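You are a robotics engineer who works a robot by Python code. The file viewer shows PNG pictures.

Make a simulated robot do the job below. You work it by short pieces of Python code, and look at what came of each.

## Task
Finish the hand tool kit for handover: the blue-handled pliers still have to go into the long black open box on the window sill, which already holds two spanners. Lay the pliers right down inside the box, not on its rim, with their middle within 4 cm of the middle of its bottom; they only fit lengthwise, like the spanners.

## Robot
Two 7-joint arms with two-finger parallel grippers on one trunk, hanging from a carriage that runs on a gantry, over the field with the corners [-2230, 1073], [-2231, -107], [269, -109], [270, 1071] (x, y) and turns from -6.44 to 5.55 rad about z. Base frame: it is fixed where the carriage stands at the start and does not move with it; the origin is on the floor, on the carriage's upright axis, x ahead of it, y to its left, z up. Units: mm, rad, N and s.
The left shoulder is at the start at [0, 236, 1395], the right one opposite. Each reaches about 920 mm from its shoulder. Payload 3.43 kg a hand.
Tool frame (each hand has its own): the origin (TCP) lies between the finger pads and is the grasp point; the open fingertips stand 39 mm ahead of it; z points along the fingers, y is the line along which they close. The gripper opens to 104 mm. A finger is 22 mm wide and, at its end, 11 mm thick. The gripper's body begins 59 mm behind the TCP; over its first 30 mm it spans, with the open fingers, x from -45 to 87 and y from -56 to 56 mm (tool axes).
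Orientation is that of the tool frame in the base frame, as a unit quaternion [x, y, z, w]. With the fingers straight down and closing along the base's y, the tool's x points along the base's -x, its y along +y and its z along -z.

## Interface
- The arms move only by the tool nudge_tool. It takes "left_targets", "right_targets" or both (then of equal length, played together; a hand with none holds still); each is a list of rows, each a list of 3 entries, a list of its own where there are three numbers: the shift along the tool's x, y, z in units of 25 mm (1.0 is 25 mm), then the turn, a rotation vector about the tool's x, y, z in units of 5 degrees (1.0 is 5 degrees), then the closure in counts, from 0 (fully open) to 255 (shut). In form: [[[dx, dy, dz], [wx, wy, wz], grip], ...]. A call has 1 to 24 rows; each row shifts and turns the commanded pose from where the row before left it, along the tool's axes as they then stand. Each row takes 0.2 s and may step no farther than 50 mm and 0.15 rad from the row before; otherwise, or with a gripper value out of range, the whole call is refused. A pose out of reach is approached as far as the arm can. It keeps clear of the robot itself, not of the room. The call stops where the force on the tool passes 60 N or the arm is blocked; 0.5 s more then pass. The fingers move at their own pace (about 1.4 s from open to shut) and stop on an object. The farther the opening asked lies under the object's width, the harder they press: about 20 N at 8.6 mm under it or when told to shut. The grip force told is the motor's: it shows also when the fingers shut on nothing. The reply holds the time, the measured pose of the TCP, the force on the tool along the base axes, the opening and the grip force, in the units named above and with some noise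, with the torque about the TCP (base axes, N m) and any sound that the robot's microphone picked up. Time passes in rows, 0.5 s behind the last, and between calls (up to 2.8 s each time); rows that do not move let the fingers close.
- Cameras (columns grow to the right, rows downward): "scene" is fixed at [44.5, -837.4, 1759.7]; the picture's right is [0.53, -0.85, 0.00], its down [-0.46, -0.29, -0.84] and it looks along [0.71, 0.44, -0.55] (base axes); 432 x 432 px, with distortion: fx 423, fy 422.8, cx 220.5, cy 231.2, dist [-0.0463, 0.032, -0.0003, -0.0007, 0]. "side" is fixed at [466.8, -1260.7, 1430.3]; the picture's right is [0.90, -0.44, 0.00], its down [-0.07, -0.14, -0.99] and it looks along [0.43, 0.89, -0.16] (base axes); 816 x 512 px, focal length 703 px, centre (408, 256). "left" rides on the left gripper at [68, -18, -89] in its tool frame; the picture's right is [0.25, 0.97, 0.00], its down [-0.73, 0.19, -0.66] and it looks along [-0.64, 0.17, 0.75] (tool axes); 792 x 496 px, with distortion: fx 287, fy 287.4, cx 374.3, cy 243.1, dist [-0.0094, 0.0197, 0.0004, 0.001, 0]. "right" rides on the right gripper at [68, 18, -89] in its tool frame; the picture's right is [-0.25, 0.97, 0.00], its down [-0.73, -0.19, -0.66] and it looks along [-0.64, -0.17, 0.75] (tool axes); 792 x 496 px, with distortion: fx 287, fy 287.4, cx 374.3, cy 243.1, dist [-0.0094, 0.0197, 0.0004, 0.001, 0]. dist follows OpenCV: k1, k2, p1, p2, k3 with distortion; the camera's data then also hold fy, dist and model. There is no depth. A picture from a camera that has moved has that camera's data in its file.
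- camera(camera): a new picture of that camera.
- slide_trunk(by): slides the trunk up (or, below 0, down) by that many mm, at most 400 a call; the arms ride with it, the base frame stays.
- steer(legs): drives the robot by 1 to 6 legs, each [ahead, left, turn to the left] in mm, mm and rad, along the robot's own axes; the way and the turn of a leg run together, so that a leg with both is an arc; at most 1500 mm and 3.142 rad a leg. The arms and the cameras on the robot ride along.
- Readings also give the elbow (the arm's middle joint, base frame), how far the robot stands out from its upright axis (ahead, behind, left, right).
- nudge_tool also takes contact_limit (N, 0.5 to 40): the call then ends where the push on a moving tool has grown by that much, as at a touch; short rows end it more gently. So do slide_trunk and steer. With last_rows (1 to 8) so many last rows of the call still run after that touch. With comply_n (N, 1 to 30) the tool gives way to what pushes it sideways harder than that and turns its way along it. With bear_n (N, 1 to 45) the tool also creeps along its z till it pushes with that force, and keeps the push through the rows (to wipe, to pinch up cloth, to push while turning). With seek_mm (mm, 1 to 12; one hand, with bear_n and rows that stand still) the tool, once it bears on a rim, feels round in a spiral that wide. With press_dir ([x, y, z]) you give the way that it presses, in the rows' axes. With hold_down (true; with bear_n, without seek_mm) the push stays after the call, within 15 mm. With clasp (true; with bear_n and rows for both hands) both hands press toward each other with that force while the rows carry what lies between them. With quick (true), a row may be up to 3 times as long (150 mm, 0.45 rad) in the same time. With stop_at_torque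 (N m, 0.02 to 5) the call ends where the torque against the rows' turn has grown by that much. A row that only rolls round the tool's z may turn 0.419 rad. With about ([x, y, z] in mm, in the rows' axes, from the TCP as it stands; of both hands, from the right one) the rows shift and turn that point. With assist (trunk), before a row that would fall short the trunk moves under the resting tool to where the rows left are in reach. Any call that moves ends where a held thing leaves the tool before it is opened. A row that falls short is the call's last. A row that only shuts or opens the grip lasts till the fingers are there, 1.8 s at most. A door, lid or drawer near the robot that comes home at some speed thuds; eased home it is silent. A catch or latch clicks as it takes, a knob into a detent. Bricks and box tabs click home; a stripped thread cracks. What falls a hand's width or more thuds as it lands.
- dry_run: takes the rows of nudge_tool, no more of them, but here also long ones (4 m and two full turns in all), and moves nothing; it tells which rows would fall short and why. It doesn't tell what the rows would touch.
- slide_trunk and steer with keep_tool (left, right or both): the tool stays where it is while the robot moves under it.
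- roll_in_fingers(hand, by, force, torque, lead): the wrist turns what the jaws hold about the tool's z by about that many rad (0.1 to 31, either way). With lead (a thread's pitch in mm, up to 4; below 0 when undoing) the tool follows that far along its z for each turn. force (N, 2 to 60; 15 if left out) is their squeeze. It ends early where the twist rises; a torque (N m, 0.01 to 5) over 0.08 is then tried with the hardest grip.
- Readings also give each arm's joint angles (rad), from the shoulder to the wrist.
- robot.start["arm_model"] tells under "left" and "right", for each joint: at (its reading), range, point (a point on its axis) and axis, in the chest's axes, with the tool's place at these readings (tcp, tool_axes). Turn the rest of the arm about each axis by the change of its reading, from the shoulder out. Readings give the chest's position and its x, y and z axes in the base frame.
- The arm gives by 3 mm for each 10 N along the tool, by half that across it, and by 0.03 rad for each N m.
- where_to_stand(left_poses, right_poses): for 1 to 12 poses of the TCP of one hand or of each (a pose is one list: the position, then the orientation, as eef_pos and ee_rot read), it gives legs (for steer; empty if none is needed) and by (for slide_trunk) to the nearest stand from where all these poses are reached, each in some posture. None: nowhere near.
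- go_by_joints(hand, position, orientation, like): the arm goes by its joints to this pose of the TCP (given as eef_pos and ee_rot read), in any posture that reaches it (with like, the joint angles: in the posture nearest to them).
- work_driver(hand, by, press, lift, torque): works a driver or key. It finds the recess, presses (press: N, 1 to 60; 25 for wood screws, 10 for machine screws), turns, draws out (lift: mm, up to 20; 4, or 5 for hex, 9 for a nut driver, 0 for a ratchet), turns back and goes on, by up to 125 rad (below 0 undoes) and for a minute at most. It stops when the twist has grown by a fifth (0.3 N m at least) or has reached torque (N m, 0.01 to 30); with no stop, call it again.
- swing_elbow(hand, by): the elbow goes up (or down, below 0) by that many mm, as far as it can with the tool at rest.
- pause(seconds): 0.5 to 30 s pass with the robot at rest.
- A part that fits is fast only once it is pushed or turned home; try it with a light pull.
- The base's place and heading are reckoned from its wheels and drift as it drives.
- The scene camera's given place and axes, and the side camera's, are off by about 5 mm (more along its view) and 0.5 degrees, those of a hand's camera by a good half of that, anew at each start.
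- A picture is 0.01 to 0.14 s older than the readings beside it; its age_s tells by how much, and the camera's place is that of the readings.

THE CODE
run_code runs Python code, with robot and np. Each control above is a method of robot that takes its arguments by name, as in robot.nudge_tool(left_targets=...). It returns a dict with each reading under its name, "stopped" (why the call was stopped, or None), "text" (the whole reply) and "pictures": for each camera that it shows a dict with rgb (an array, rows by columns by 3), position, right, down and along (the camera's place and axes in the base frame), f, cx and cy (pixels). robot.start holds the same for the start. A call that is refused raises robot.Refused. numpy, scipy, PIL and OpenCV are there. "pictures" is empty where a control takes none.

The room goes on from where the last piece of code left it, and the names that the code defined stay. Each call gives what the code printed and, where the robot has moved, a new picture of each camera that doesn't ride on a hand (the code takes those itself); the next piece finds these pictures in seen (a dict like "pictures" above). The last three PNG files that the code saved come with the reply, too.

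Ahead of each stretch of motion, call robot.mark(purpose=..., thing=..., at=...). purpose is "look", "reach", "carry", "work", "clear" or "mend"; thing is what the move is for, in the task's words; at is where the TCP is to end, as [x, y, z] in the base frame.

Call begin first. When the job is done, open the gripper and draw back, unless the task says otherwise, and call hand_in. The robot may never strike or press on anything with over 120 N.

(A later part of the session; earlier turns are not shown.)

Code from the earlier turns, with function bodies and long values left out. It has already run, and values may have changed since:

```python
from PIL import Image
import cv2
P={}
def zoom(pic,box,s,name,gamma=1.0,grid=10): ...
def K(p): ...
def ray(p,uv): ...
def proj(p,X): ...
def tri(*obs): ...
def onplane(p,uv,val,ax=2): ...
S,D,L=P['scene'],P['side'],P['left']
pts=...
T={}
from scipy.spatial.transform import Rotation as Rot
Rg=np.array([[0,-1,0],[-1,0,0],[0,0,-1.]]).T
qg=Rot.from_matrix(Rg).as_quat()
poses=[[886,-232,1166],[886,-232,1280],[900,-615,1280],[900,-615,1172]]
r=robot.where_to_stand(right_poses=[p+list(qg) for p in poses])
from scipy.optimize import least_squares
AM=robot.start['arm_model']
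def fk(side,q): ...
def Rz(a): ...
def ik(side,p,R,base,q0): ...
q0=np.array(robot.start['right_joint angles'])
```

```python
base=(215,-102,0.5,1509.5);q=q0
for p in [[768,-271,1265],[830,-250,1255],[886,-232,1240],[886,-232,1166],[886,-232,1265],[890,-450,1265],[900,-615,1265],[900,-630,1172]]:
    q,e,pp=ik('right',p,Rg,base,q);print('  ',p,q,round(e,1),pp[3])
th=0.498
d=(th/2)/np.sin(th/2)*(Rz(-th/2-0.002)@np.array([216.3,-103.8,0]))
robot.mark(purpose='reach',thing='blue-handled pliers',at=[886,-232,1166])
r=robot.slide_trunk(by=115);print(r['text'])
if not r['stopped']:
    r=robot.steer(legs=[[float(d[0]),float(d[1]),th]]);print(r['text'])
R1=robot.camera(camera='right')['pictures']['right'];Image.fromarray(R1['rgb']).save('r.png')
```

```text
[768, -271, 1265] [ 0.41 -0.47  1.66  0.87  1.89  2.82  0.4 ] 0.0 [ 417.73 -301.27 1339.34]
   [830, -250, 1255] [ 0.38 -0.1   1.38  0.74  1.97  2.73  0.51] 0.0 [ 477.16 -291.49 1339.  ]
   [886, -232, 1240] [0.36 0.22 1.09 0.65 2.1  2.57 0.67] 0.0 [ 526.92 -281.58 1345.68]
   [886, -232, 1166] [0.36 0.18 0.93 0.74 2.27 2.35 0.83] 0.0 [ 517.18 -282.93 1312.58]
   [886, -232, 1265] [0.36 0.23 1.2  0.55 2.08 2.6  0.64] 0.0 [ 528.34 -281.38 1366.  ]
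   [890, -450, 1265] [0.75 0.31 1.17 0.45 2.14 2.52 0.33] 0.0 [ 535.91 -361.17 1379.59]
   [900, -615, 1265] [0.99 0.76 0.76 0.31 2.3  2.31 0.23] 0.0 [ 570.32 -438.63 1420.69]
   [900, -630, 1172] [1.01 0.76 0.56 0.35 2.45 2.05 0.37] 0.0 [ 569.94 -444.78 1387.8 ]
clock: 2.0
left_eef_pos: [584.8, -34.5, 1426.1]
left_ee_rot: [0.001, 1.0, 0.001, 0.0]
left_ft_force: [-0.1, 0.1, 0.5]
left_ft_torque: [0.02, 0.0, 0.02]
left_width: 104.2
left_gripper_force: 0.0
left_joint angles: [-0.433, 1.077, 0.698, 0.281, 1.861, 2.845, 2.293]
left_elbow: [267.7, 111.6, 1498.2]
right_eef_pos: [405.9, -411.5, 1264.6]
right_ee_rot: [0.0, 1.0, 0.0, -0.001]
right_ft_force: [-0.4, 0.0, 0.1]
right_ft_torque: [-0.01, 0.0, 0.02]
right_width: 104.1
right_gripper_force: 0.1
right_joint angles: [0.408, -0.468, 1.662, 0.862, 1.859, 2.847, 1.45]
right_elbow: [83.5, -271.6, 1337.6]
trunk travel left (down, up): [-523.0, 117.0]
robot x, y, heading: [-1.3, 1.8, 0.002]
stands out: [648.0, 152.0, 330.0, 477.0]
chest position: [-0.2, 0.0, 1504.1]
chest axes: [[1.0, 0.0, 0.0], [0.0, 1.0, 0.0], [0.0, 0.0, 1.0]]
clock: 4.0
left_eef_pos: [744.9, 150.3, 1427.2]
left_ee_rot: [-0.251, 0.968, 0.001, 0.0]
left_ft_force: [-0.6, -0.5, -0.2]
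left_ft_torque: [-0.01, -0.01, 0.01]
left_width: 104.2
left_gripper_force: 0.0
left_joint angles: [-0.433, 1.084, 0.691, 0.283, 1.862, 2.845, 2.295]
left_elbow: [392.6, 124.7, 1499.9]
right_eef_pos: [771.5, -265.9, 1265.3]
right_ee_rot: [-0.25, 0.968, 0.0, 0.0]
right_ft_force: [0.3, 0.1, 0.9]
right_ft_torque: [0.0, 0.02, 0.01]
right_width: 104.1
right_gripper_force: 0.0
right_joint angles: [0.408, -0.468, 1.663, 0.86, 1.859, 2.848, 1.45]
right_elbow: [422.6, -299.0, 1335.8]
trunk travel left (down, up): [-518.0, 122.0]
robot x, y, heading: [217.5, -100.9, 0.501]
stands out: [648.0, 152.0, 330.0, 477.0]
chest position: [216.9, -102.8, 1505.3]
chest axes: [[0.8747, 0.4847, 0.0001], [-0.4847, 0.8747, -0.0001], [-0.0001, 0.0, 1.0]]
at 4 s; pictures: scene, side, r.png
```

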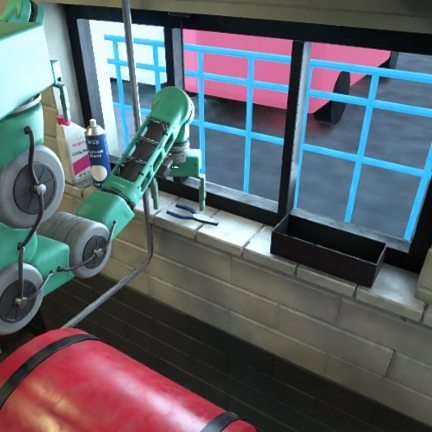

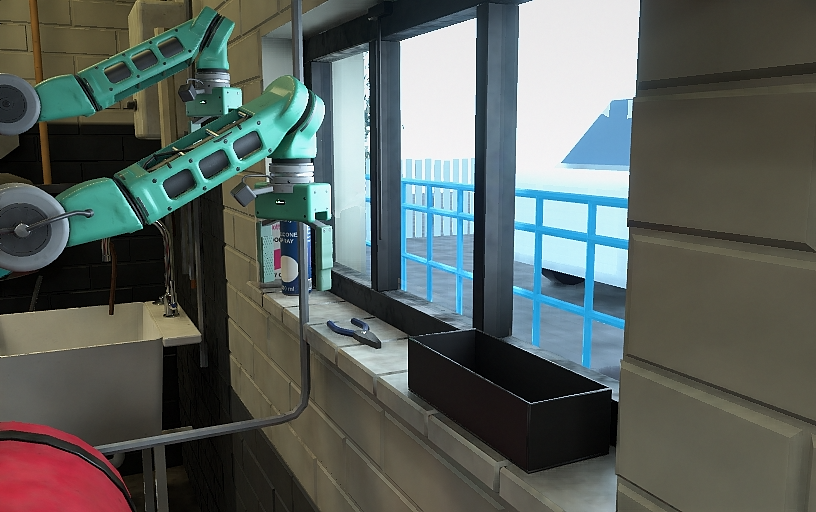

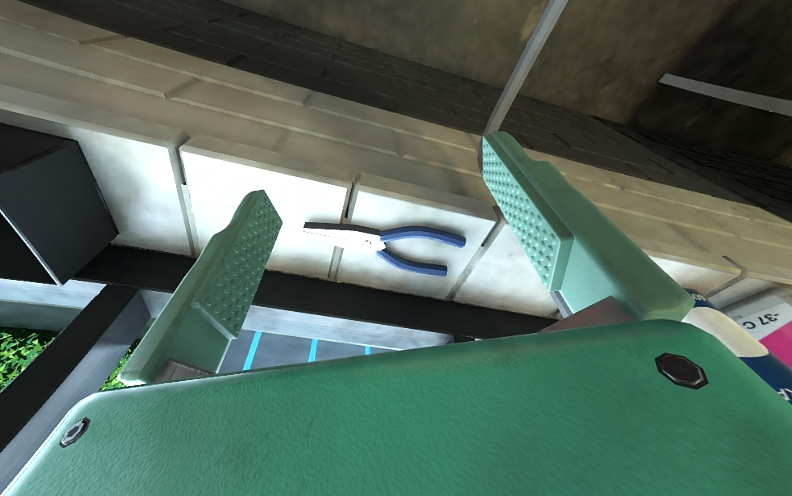

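```python
zoom(R1,(290,170,510,310),6,'a.png',1.6)
print({k:v for k,v in R1.items() if k!='rgb'})
for k in ['tip top','tip bot','near handle end','far handle end','joint near','sill groove1','sill groove0','groove1 back','groove0 back','box near-left bot','box far-left top']:
    print(k,proj(R1,T[k]))
S1,D1=seen['scene'],seen['side']
zoom(D1,(220,150,360,310),7,'b.png',0.8)
```

```text
{'position': array([ 703.1, -283.3, 1354.6]), 'right': array([-0.25,  0.97,  0.  ]), 'down': array([0.73, 0.19, 0.66]), 'along': array([ 0.64,  0.16, -0.75]), 'f': 287.0, 'cx': 374.3, 'cy': 243.1, 'fy': 287.4, 'dist': array([-0.01,  0.02,  0.  ,  0.  ,  0.  ]), 'model': 'radial', 'age_s': 0.04}
tip top [[309.57 229.99]]
tip bot [[312.73 224.05]]
near handle end [[468.6  241.28]]
far handle end [[450.05 271.02]]
joint near [[387.33 236.52]]
sill groove1 [[357.94 185.88]]
sill groove0 [[505.   218.66]]
groove1 back [[336.28 277.51]]
groove0 back [[453.88 300.02]]
box near-left bot [[ 87.6  140.92]]
box far-left top [[ 75.42 284.27]]
at 4 s; pictures: a.png, b.png
```

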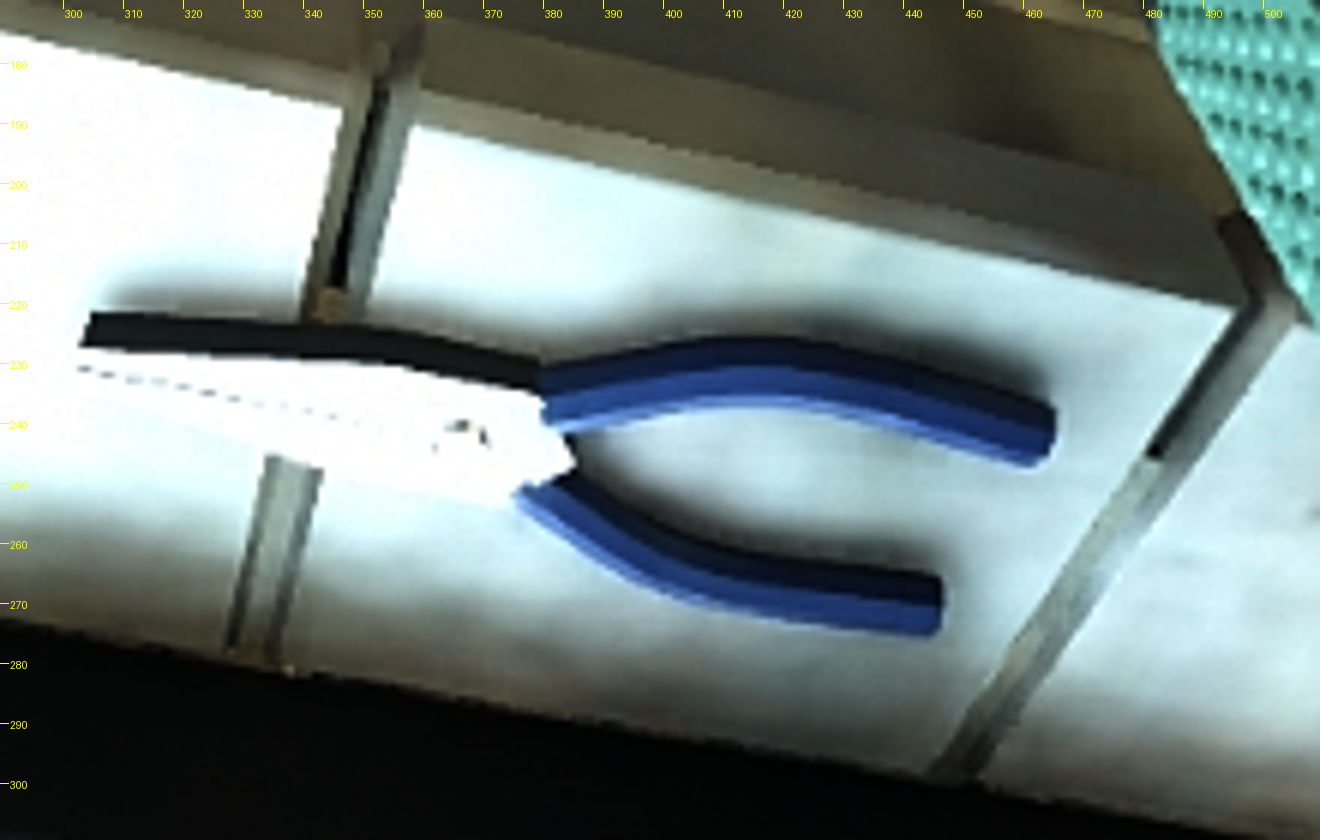

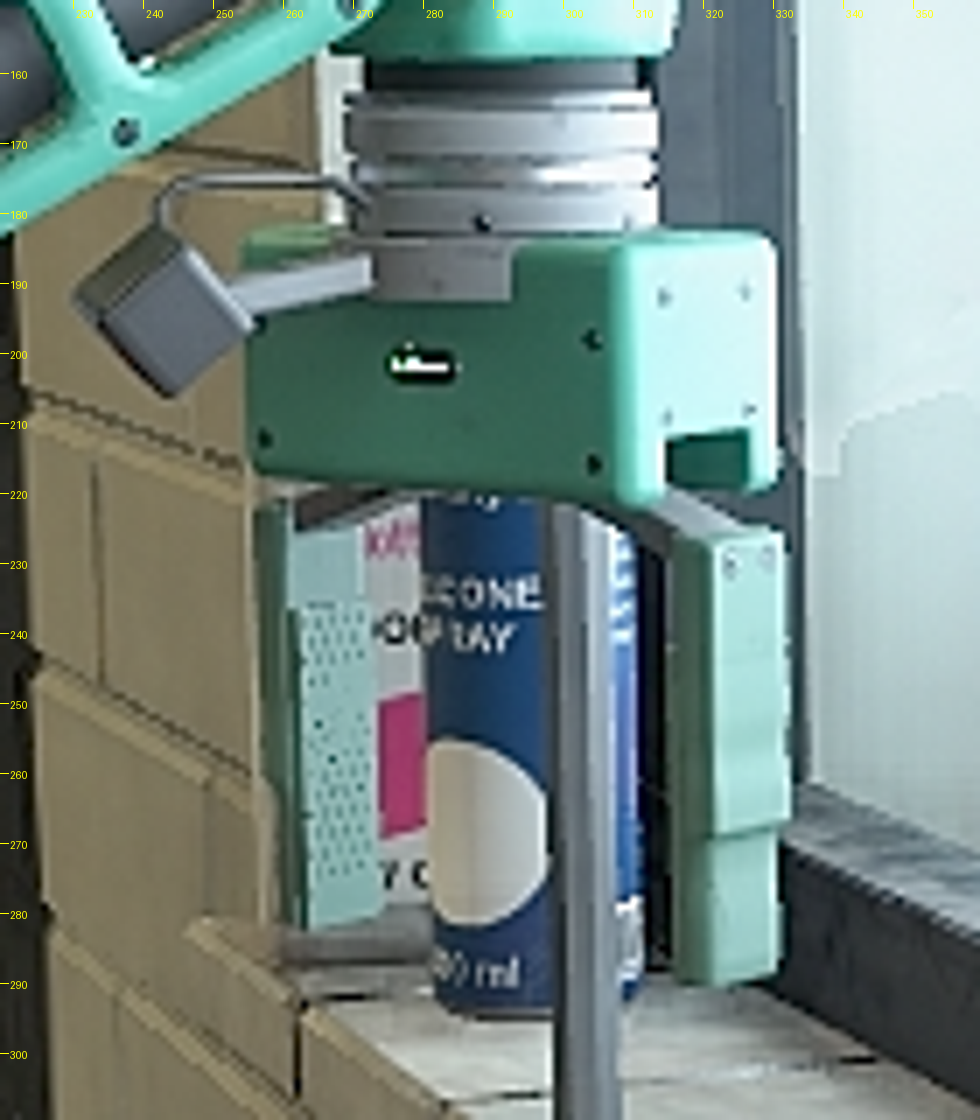

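```python
np.set_printoptions(precision=1,suppress=True)
for k,uv in {'tip':(302,230.5),'rivet':(366,243),'near end':(463,244.5),'far end':(445.5,273),'head near':(354,230.5),'joint near':(380,236),'joint far':(375,252)}.items():
    print(k,onplane(R1,uv,1135))
def pose(r,s='right'): return np.array(r[s+'_eef_pos']),Rot.from_quat(r[s+'_ee_rot']).as_matrix()
p,R=pose(r)
for sy in (-1,1):
    for sx in (-1,1):
        X=p+R@np.array([11*sx,52*sy,39]);print(sx,sy,proj(D1,X),proj(R1,X),proj(S1,X))
def rows_path(p0,R0,way):
    rows=[];p=p0.copy();R=R0.copy()
    for pn,Rn,g in way:
        rows.append([list(map(float,R.T@(np.array(pn)-p)/25)),list(map(float,np.degrees(Rot.from_matrix(R.T@Rn).as_rotvec())/5)),int(g)])
        p=np.array(pn,float);R=Rn
    return rows
def slerp(R0,R1,s): return R0@Rot.from_rotvec(s*Rot.from_matrix(R0.T@R1).as_rotvec()).as_matrix()
def ease(t): return 0.5*t+0.5*(3*t*t-2*t**3)
```

```text
tip [ 890.3 -308.7 1135. ]
rivet [ 890.7 -244.3 1135. ]
near end [ 868.3 -148.  1135. ]
far end [ 912.  -148.2 1135. ]
head near [ 877.8 -259.4 1135. ]
joint near [ 878.3 -232.9 1135. ]
joint far [ 900.5 -232.4 1135. ]
-1 -1 [[329.3 286.4]] [[288.5 219.2]] [[200.7 207.8]]
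1 -1 [[319.1 288.9]] [[269.3 185.2]] [[199.9 212.2]]
-1 1 [[278.3 278.7]] [[482.  175.9]] [[159.8 206.8]]
1 1 [[267.8 280.9]] [[481.3 132.4]] [[158.3 211.2]]
at 4 s; pictures: none, as the robot has not moved
```

```python
p0,R0=pose(r)
pt=np.array([890,-245,1228.])
n=11;way=[]
for i in range(1,n+1):
    t=i/n;s=ease(t)
    pp=p0+(pt-p0)*s;pp[2]=p0[2]+(pt[2]-p0[2])*t**2.5
    way.append((pp,slerp(R0,Rg,s),135))
rows=rows_path(p0,R0,way)
dr=robot.dry_run(right_targets=rows);print(dr['text'])
```

```text
every row is in reach
at 4 s; pictures: scene, side
```

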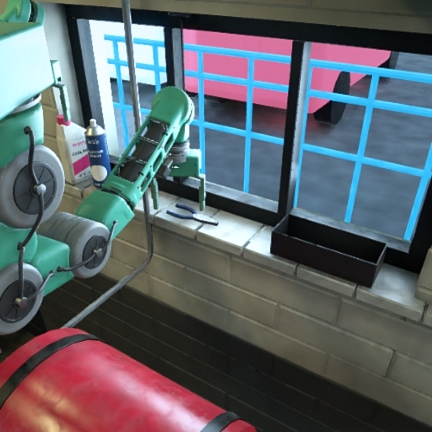

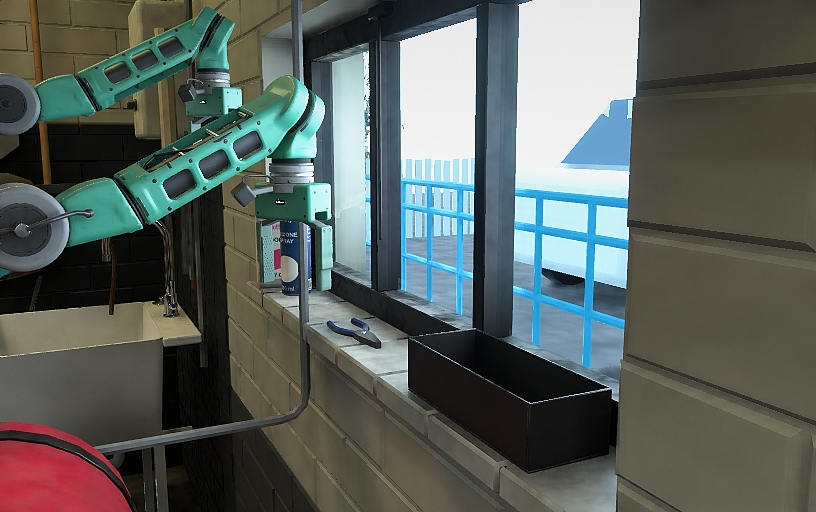

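```python
robot.mark(purpose='reach',thing='blue-handled pliers',at=[890,-245,1180])
r=robot.nudge_tool(right_targets=rows);print(r['text'])
cmd=(pt.copy(),Rg.copy())
R2=robot.camera(camera='right')['pictures']['right'];Image.fromarray(R2['rgb']).save('r.png')
D2=robot.camera(camera='side')['pictures']['side']
zoom(D2,(300,200,420,360),7,'b.png',0.8)
zoom(R2,(240,40,540,300),4,'a.png',1.2)
```

```text
clock: 6.8
left_eef_pos: [745.2, 150.4, 1427.1]
left_ee_rot: [-0.251, 0.968, 0.001, 0.0]
left_ft_force: [0.2, 0.0, 0.1]
left_ft_torque: [0.01, 0.02, 0.0]
left_width: 104.2
left_gripper_force: 0.1
left_joint angles: [-0.433, 1.084, 0.691, 0.283, 1.862, 2.843, 2.295]
left_elbow: [393.9, 122.3, 1498.8]
right_eef_pos: [889.7, -246.0, 1226.2]
right_ee_rot: [0.707, -0.707, -0.001, 0.001]
right_ft_force: [0.7, -0.4, -0.4]
right_ft_torque: [-0.02, 0.01, -0.03]
right_width: 49.0
right_gripper_force: 0.1
right_joint angles: [0.393, 0.176, 1.236, 0.482, 2.208, 2.436, 0.749]
right_elbow: [526.0, -284.7, 1355.1]
right joints allow a turn about the tool's z of: [2.618, -3.84]
trunk travel left (down, up): [-518.0, 122.0]
robot x, y, heading: [218.0, -101.1, 0.501]
stands out: [648.0, 96.0, 330.0, 527.0]
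chest position: [217.4, -103.0, 1505.2]
chest axes: [[0.8744, 0.4851, -0.0001], [-0.4851, 0.8744, 0.0], [0.0001, 0.0, 1.0]]
at 7 s; pictures: scene, side, r.png, b.png, a.png
```

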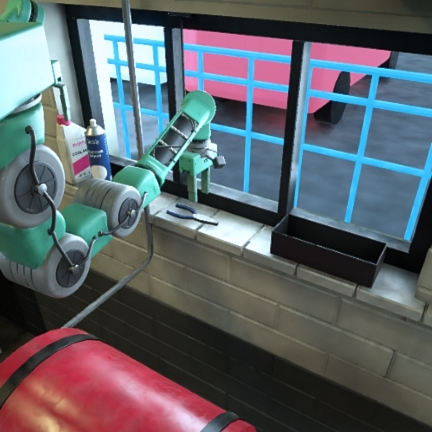

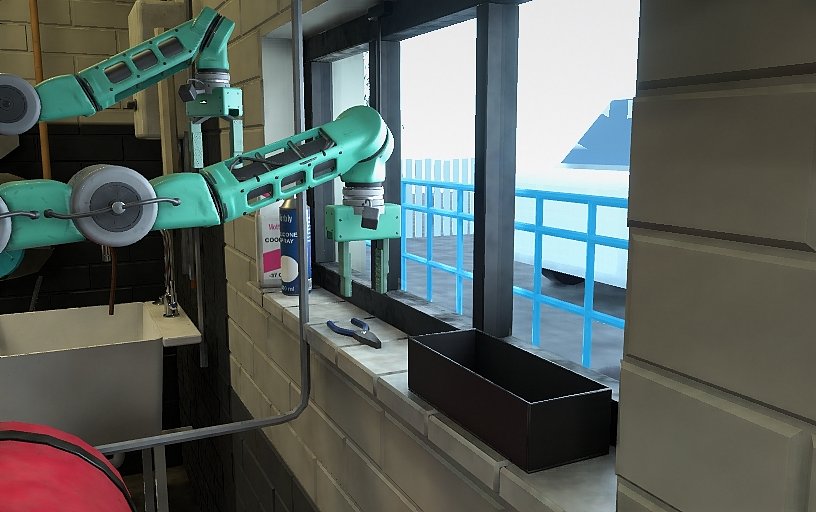

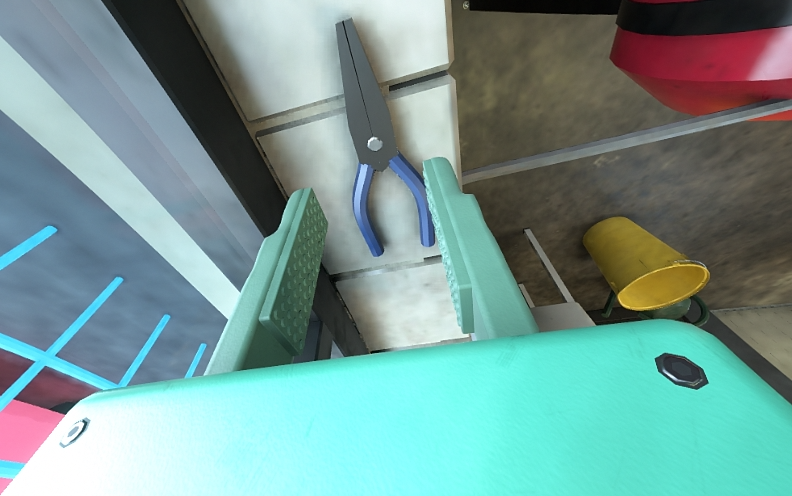

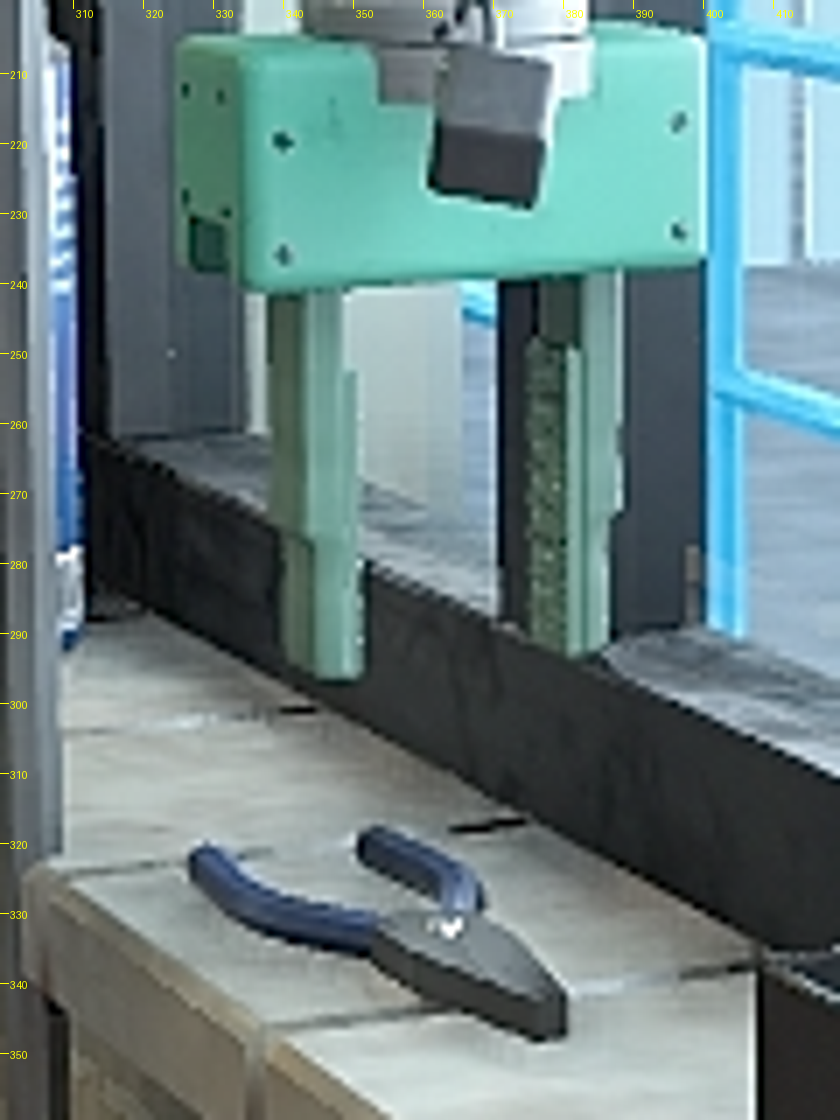

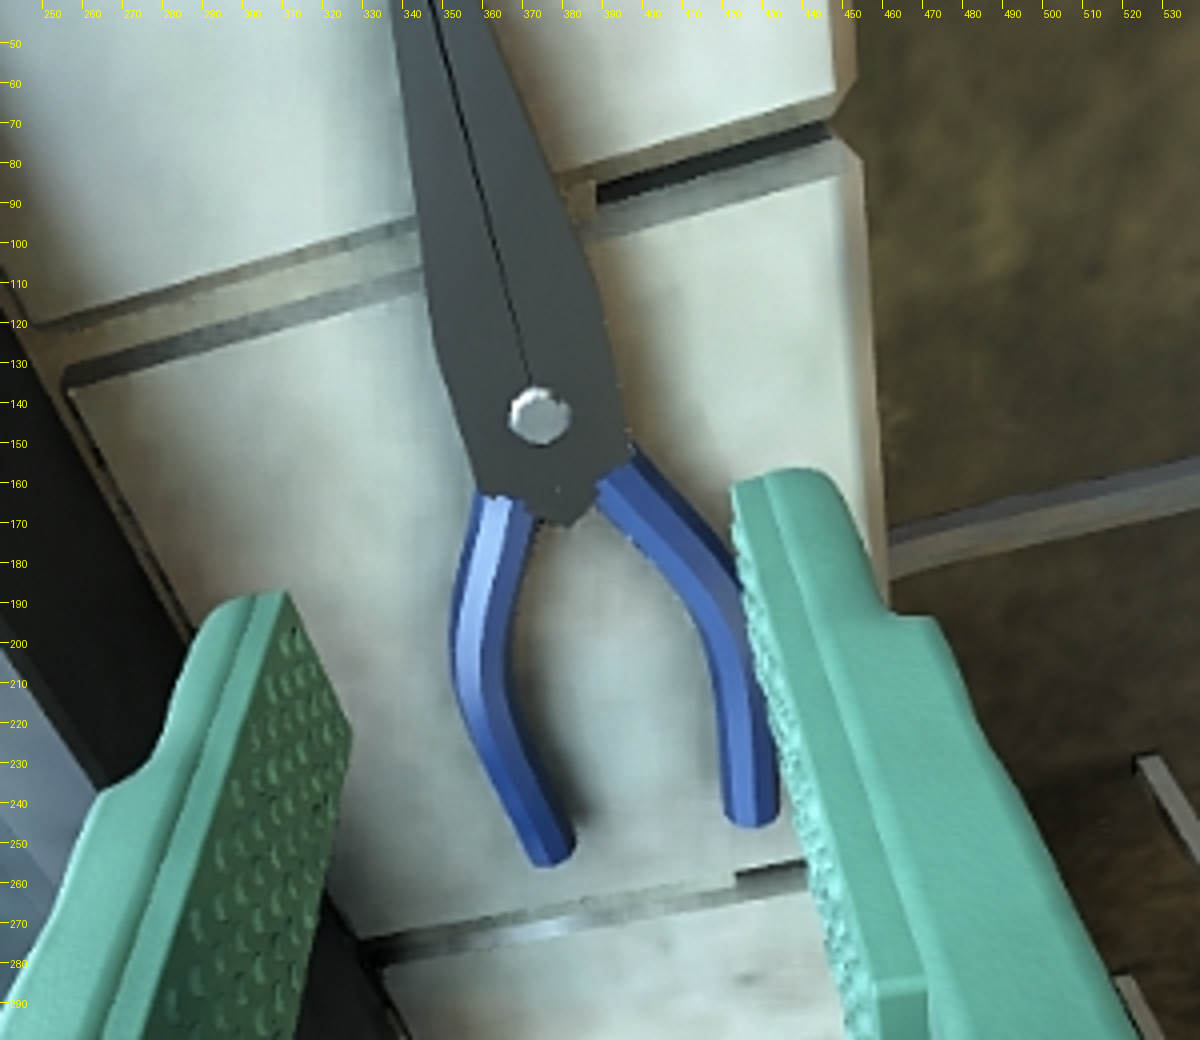

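```python
for k,(a,b) in {'tip':((302,230.5),(343,21)),'rivet':((366,243),(374.3,143)),'near end':((463,244.5),(427,245.5)),'far end':((445.5,273),(376.5,255.5)),'crotch':((385,247.5),(381,171)),'groove1 corner':((358,190),(449,83)),'groove1 corner b':((346,187),(448,62))}.items():
    print(k,*tri((R1,a),(R2,b)),onplane(R2,b,1135))
p,R=pose(r)
for sy in (-1,1):
    for sx in (-1,1):
        X=p+R@np.array([11*sx,24.5*sy,39]);print(sx,sy,proj(D2,X),proj(R2,X))
print('side: fingertip',onplane(D2,(351,296.5),-257,1),onplane(D2,(380,293.5),-257,1))
print('side: pliers bottom/top',onplane(D2,(352.5,336.3),-233,1),onplane(D2,(353,331.5),-233,1),onplane(D2,(378,348),-308.7,1),onplane(D2,(378,341.5),-308.7,1))
```

```text
tip [ 891.5 -308.2 1133.9] [0.7 0.7] [ 891.5 -307.5 1135. ]
rivet [ 892.  -243.6 1133.8] [0.5 0.5] [ 892.1 -243.5 1135. ]
near end [ 871.1 -145.3 1132.1] [0.8 0.8] [ 871.4 -146.8 1135. ]
far end [ 915.8 -145.2 1132.1] [1.1 1.1] [ 915.6 -146.5 1135. ]
crotch [ 892.5 -223.4 1134.5] [0.4 0.4] [ 892.6 -223.3 1135. ]
groove1 corner [ 840.2 -263.4 1122.5] [0.7 0.7] [ 842.5 -266.  1135. ]
groove1 corner b [ 839.8 -274.6 1122.5] [0.8 0.8] [ 842.2 -276.4 1135. ]
-1 -1 [[377.6 296.4]] [[338.9 206.4]]
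1 -1 [[383.2 299.1]] [[324. 170.]]
-1 1 [[349.5 299.2]] [[429.9 185.9]]
1 1 [[354.6 302. ]] [[423.7 145.1]]
side: fingertip [ 859.2 -257.  1196.5] [ 908.6 -257.  1196.6]
side: pliers bottom/top [ 870.3 -233.  1125.1] [ 871.2 -233.  1133. ] [ 881.9 -308.7 1124.2] [ 882.  -308.7 1134.4]
at 7 s; pictures: none, as the robot has not moved
```

```python
def tool_pt(pic,p,R,uv,val,ax):
    o,v=ray(pic,uv);o=R.T@(o-p);v=R.T@v;return o+v*(val-o[ax])/v[ax]
p1=np.array([771.5,-265.9,1265.3]);Ra=Rot.from_quat([-0.25,0.968,0,0]).as_matrix()
print('open',tool_pt(R1,p1,Ra,(263,190),-52,1),tool_pt(R1,p1,Ra,(283,222),-52,1),tool_pt(R1,p1,Ra,(483,136),11,0),tool_pt(R1,p1,Ra,(263,190),11,0))
print('49',tool_pt(R2,p,R,(311,187),-24.5,1),tool_pt(R2,p,R,(327.5,224),-24.5,1),tool_pt(R2,p,R,(422,160.5),11,0),tool_pt(R2,p,R,(311,187),11,0))
print('body bottom',onplane(D2,(360,240.3),-265,1))
X=p1+Ra@np.array([11,-52,39]);print('open tip by side',onplane(D1,(316,289),X[1],1),X)
zoom(R1,(200,100,580,400),3,'a.png',0.8)
```

```text
open [ 12.9 -52.   31.3] [ -7.8 -52.   32.3] [11.  51.6 35. ] [ 11.  -54.3  35.3]
49 [ 16.4 -24.5  13.6] [ -2.8 -24.5  13. ] [11.  21.9 24.2] [ 11.  -28.7  24.5]
body bottom [ 872.1 -265.  1285.1]
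open tip by side [ 782.4 -316.7 1226.5] [ 787.1 -316.7 1226.3]
at 7 s; pictures: a.png
```

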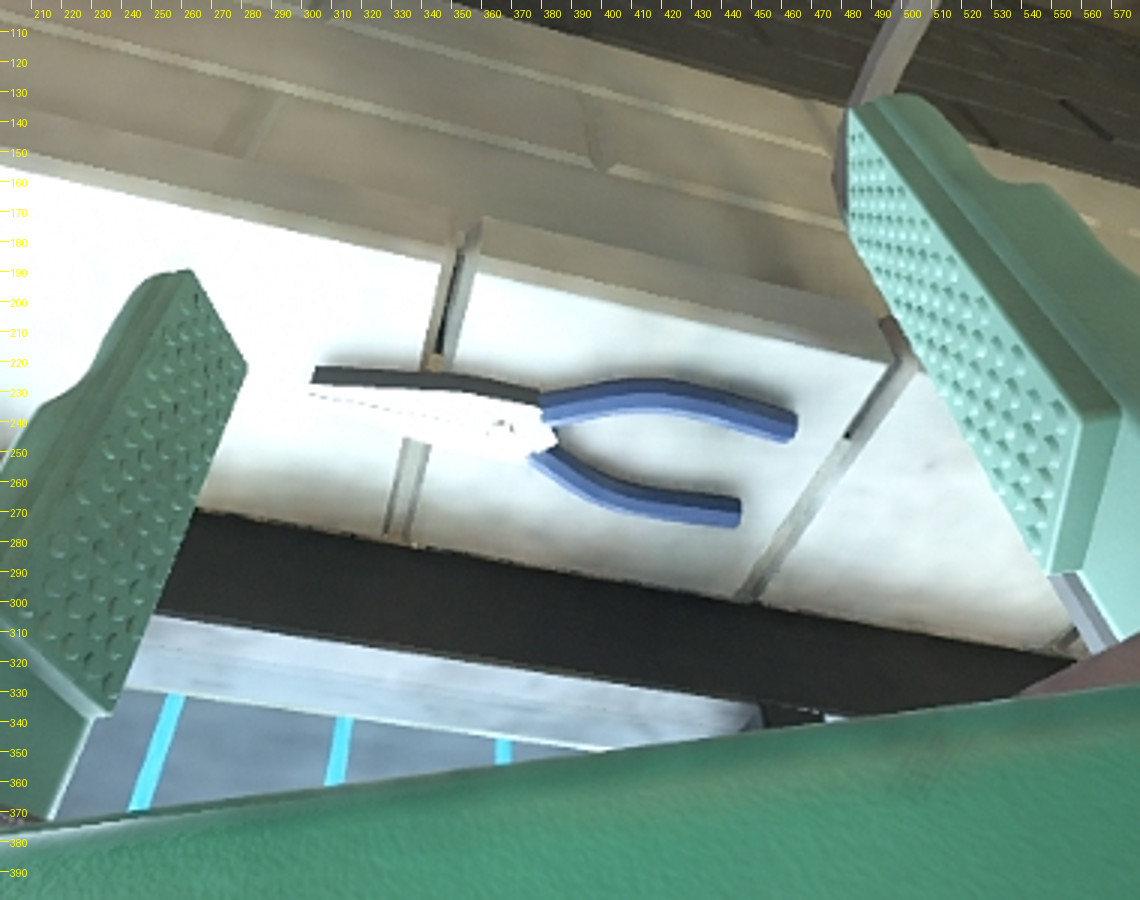

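```python
p0,_=pose(r)
pt=np.array([889,-245.5,1152.])
n=7
way=[(p0+(pt-p0)*(1-(1-i/n)**1.7),Rg,157) for i in range(1,n+1)]
rows=rows_path(p0,Rg,way)
robot.mark(purpose='reach',thing='blue-handled pliers',at=list(pt))
r=robot.nudge_tool(right_targets=rows)
def show(r):
    print(r['stopped']);print('\n'.join(l for l in r['text'].split('\n') if not l.startswith(('left','chest','stands','trunk'))))
show(r)
R3=robot.camera(camera='right')['pictures']['right']
D3=robot.camera(camera='side')['pictures']['side']
zoom(D3,(315,270,415,360),10,'b.png',0.8)
zoom(R3,(240,40,540,340),4,'a.png',1.2)
p,R=pose(r)
print(tool_pt(R3,p,R,(422,160.5),11,0))
```

```text
None
clock: 8.6
right_eef_pos: [890.6, -244.3, 1153.5]
right_ee_rot: [-0.707, 0.708, 0.001, 0.0]
right_ft_force: [-0.4, 0.7, -0.5]
right_ft_torque: [0.02, -0.02, 0.01]
right_width: 40.1
right_gripper_force: 0.0
right_joint angles: [0.393, 0.136, 1.072, 0.583, 2.337, 2.248, 0.88]
right_elbow: [518.0, -287.7, 1320.6]
right joints allow a turn about the tool's z of: [2.269, -4.014]
robot x, y, heading: [215.0, -101.8, 0.511]
[11.  25.1 28.8]
at 9 s; pictures: scene, side, b.png, a.png
```

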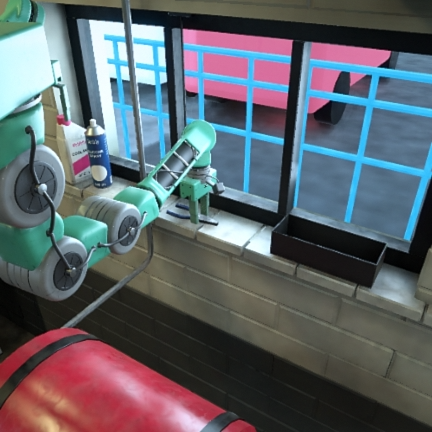

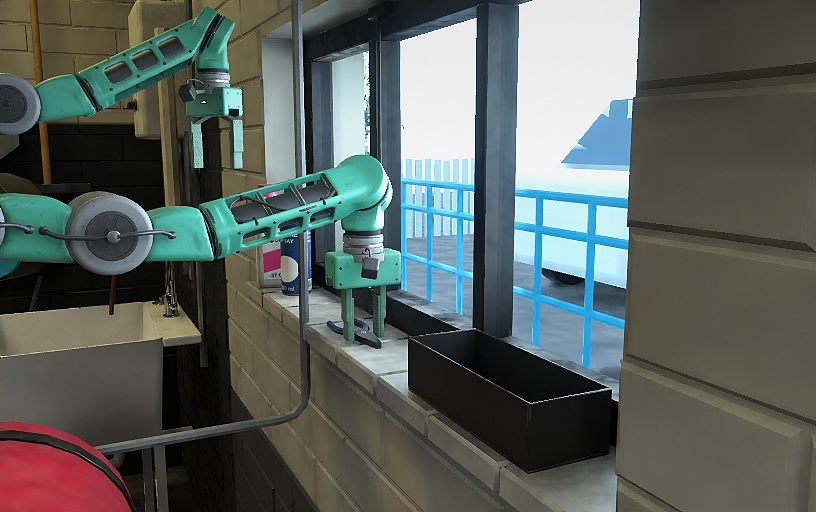

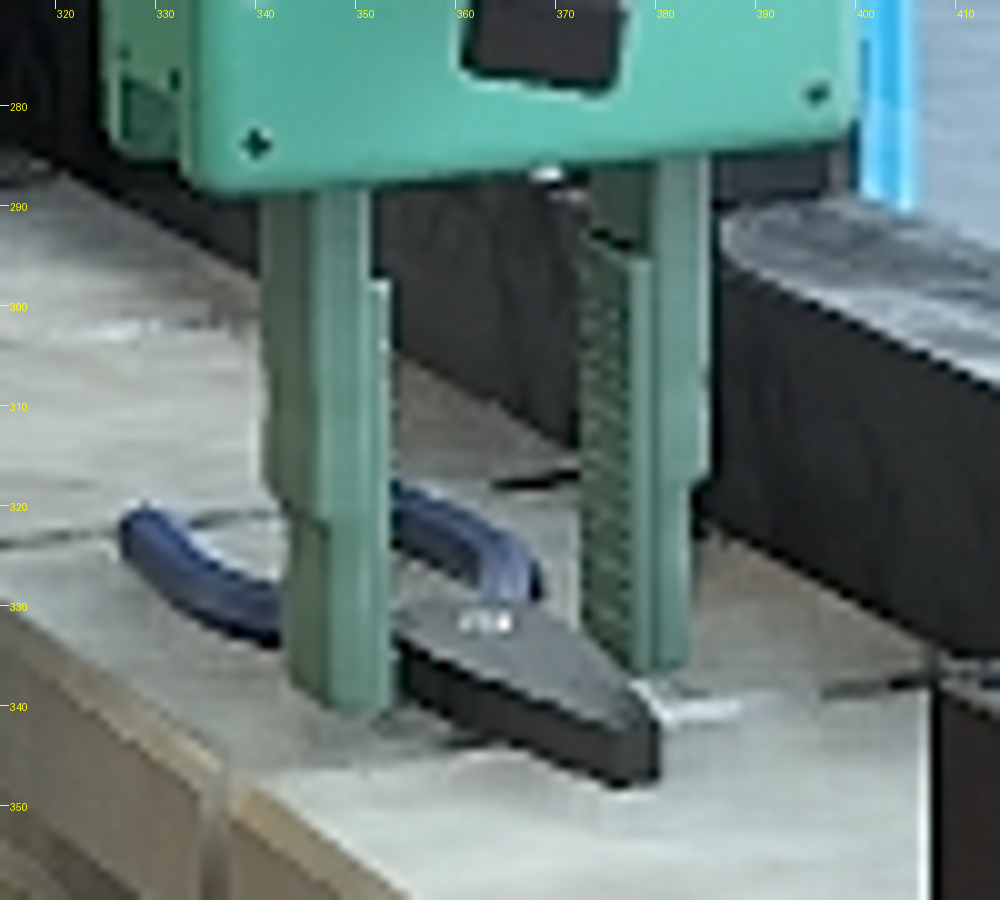

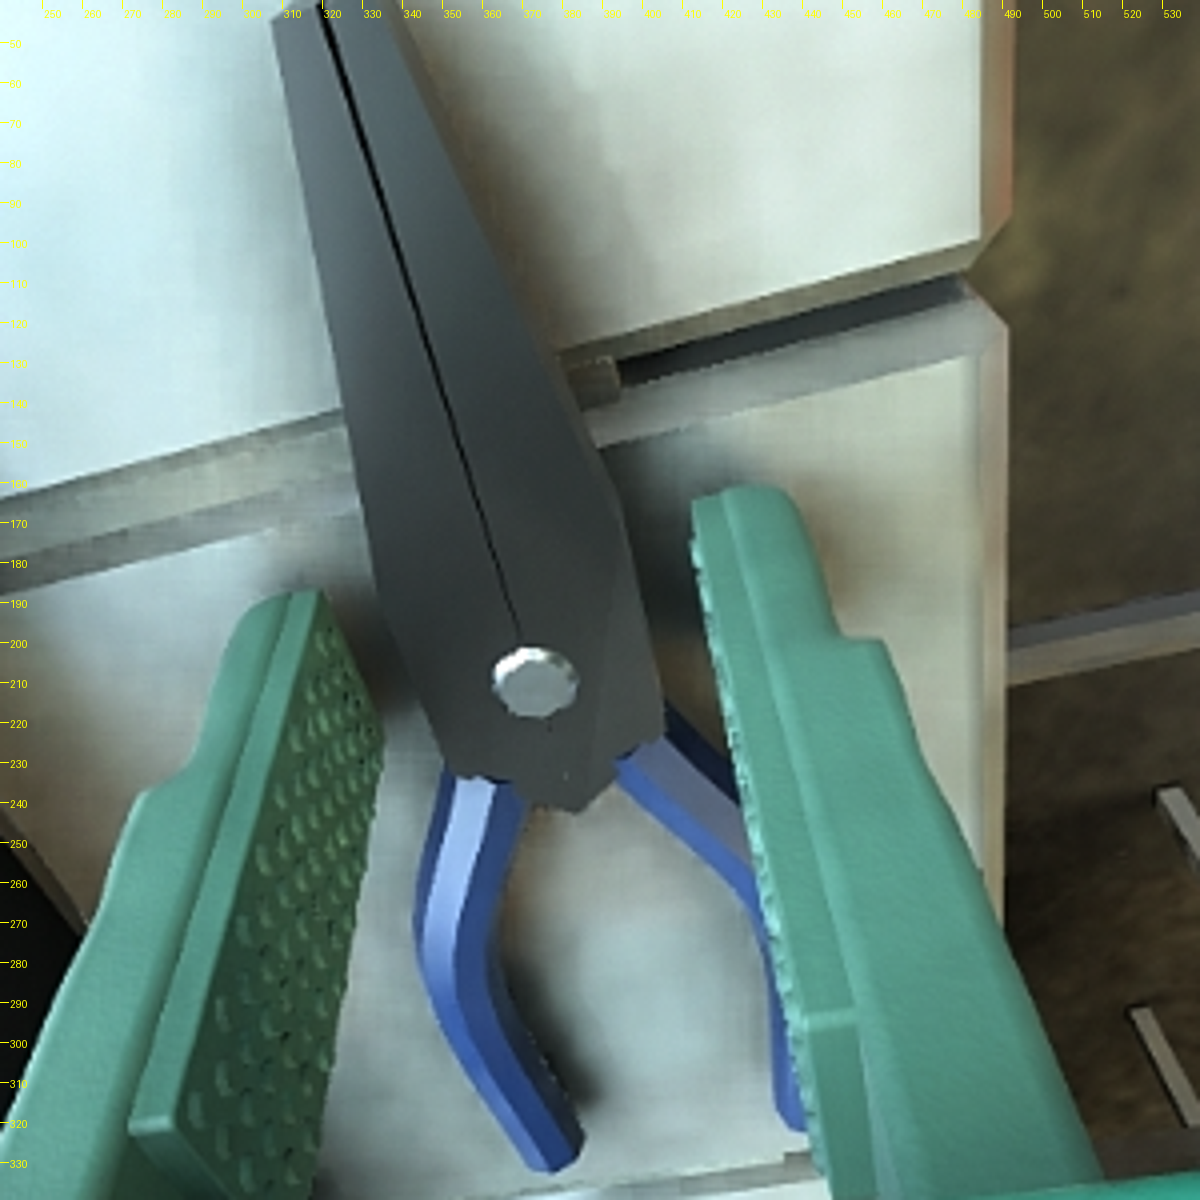

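```python
print(R3['position'],p+R@np.array([68,18,-89]))
print('side: fingertip',onplane(D3,(353.5,341),-255.5,1),onplane(D3,(378,337),-255.5,1))
print('side: head near edge bottom/top',onplane(D3,(355,339),-250,1),onplane(D3,(355,333),-250,1))
print(tool_pt(R3,p,R,(412.5,164.5),11,0),tool_pt(R3,p,R,(320,187),11,0))
print(tri((R1,(366,243)),(R2,(374.3,143)),(R3,(373,210))))
print(tri((R1,(358,190)),(R2,(449,83)),(R3,(483,128))))
for uv in [(373,210),(393,163),(334,188),(405,223),(350,232)]: print(tool_pt(R3,p,R,uv,p[2]-1134,2))
```

```text
[ 871.9 -313.8 1242. ] [ 872.6 -312.4 1242.4]
side: fingertip [ 863.  -255.5 1124. ] [ 905.3 -255.5 1125.3]
side: head near edge bottom/top [ 867.8 -250.  1125.3] [ 867.9 -250.  1135.1]
[11.  20.7 27.2] [ 11.  -21.9  26.7]
(array([ 891.2, -243.6, 1135.3]), array([0.9, 0.9, 0.9]))
(array([ 839.8, -263.2, 1123.7]), array([1. , 0.7, 0.8]))
[-2.5 -0.5 19.5]
[17.5 13.1 19.5]
[ 12.7 -13.8  19.5]
[-13.4  12.3  19.5]
[-12.1 -14.5  19.5]
at 9 s; pictures: none, as the robot has not moved
```

```python
r=robot.nudge_tool(right_targets=[[[0,0,0.04],[0,0,0],255],[[0,0,0.04],[0,0,0],255],[[0,0,0],[0,0,0],255],[[0,0,0],[0,0,0],255]])
show(r)
pg,Rgr=pose(r)
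R4=robot.camera(camera='right')['pictures']['right']
zoom(R4,(240,40,540,340),3,'a.png',1.2)
from scipy.interpolate import CubicSpline
def bez(Pts,t):
    Q=np.array(Pts,float)
    while len(Q)>1: Q=Q[:-1]*(1-t)+Q[1:]*t
    return Q[0]
def resample(Pts,n,e=lambda t:0.25*t+0.75*(3*t*t-2*t**3)):
    C=np.array([bez(Pts,t) for t in np.linspace(0,1,400)])
    s=np.r_[0,np.cumsum(np.linalg.norm(np.diff(C,axis=0),axis=1))]
    return [np.array([np.interp(e(i/n)*s[-1],s,C[:,k]) for k in range(3)]) for i in range(1,n+1)]
path=resample([pg,pg+[0,0,90],[884,-270,1275],[884,-450,1270],[892,-560,1262],[901,-630,1250]],18)
print(np.array(path))
if 18<r['right_width']<32 and r['right_gripper_force']>12:
    robot.mark(purpose='carry',thing='blue-handled pliers',at=[902,-630,1162])
    r=robot.nudge_tool(right_targets=rows_path(pg,Rg,[(x,Rg,255) for x in path]));show(r)
    R5=robot.camera(camera='right')['pictures']['right']
    zoom(R5,(0,0,792,496),2,'b.png',0.7,grid=50)
```

```text
None
clock: 10.1
right_eef_pos: [889.1, -245.0, 1151.7]
right_ee_rot: [-0.707, 0.708, 0.001, 0.0]
right_ft_force: [1.7, 0.4, 0.2]
right_mean force: [0.17, 0.24, 0.07]
right_ft_torque: [-0.02, -0.02, -0.02]
right_width: 25.8
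right_gripper_force: 19.7
right_joint angles: [0.393, 0.131, 1.072, 0.588, 2.339, 2.246, 0.881]
right_elbow: [516.2, -289.1, 1321.6]
right joints allow a turn about the tool's z of: [2.269, -4.014]
robot x, y, heading: [215.0, -101.8, 0.511]
[[ 889.1 -245.1 1161. ]
 [ 888.9 -246.1 1175.8]
 [ 888.6 -249.7 1195.2]
 [ 888.  -259.8 1216.7]
 [ 887.2 -279.6 1235.4]
 [ 886.7 -306.8 1248.2]
 [ 886.5 -338.  1256.2]
 [ 886.7 -371.3 1260.9]
 [ 887.2 -405.6 1263.4]
 [ 888.  -439.9 1264.2]
 [ 889.2 -473.6 1263.8]
 [ 890.7 -505.8 1262.6]
 [ 892.4 -535.9 1260.8]
 [ 894.3 -563.1 1258.5]
 [ 896.3 -586.8 1256.1]
 [ 898.2 -606.3 1253.6]
 [ 899.9 -620.9 1251.5]
 [ 901.  -630.  1250. ]]
None
clock: 14.2
right_eef_pos: [900.8, -630.2, 1249.2]
right_ee_rot: [0.707, -0.707, 0.0, 0.001]
right_ft_force: [-0.6, 0.6, -2.6]
right_ft_torque: [-0.08, 0.02, 0.02]
right_width: 25.8
right_gripper_force: 19.7
right_joint angles: [1.019, 0.782, 0.716, 0.3, 2.327, 2.258, 0.244]
right_elbow: [573.3, -444.8, 1415.7]
right joints allow a turn about the tool's z of: [2.967, -3.316]
robot x, y, heading: [215.0, -101.8, 0.511]
at 14 s; pictures: scene, side, a.png, b.png
```

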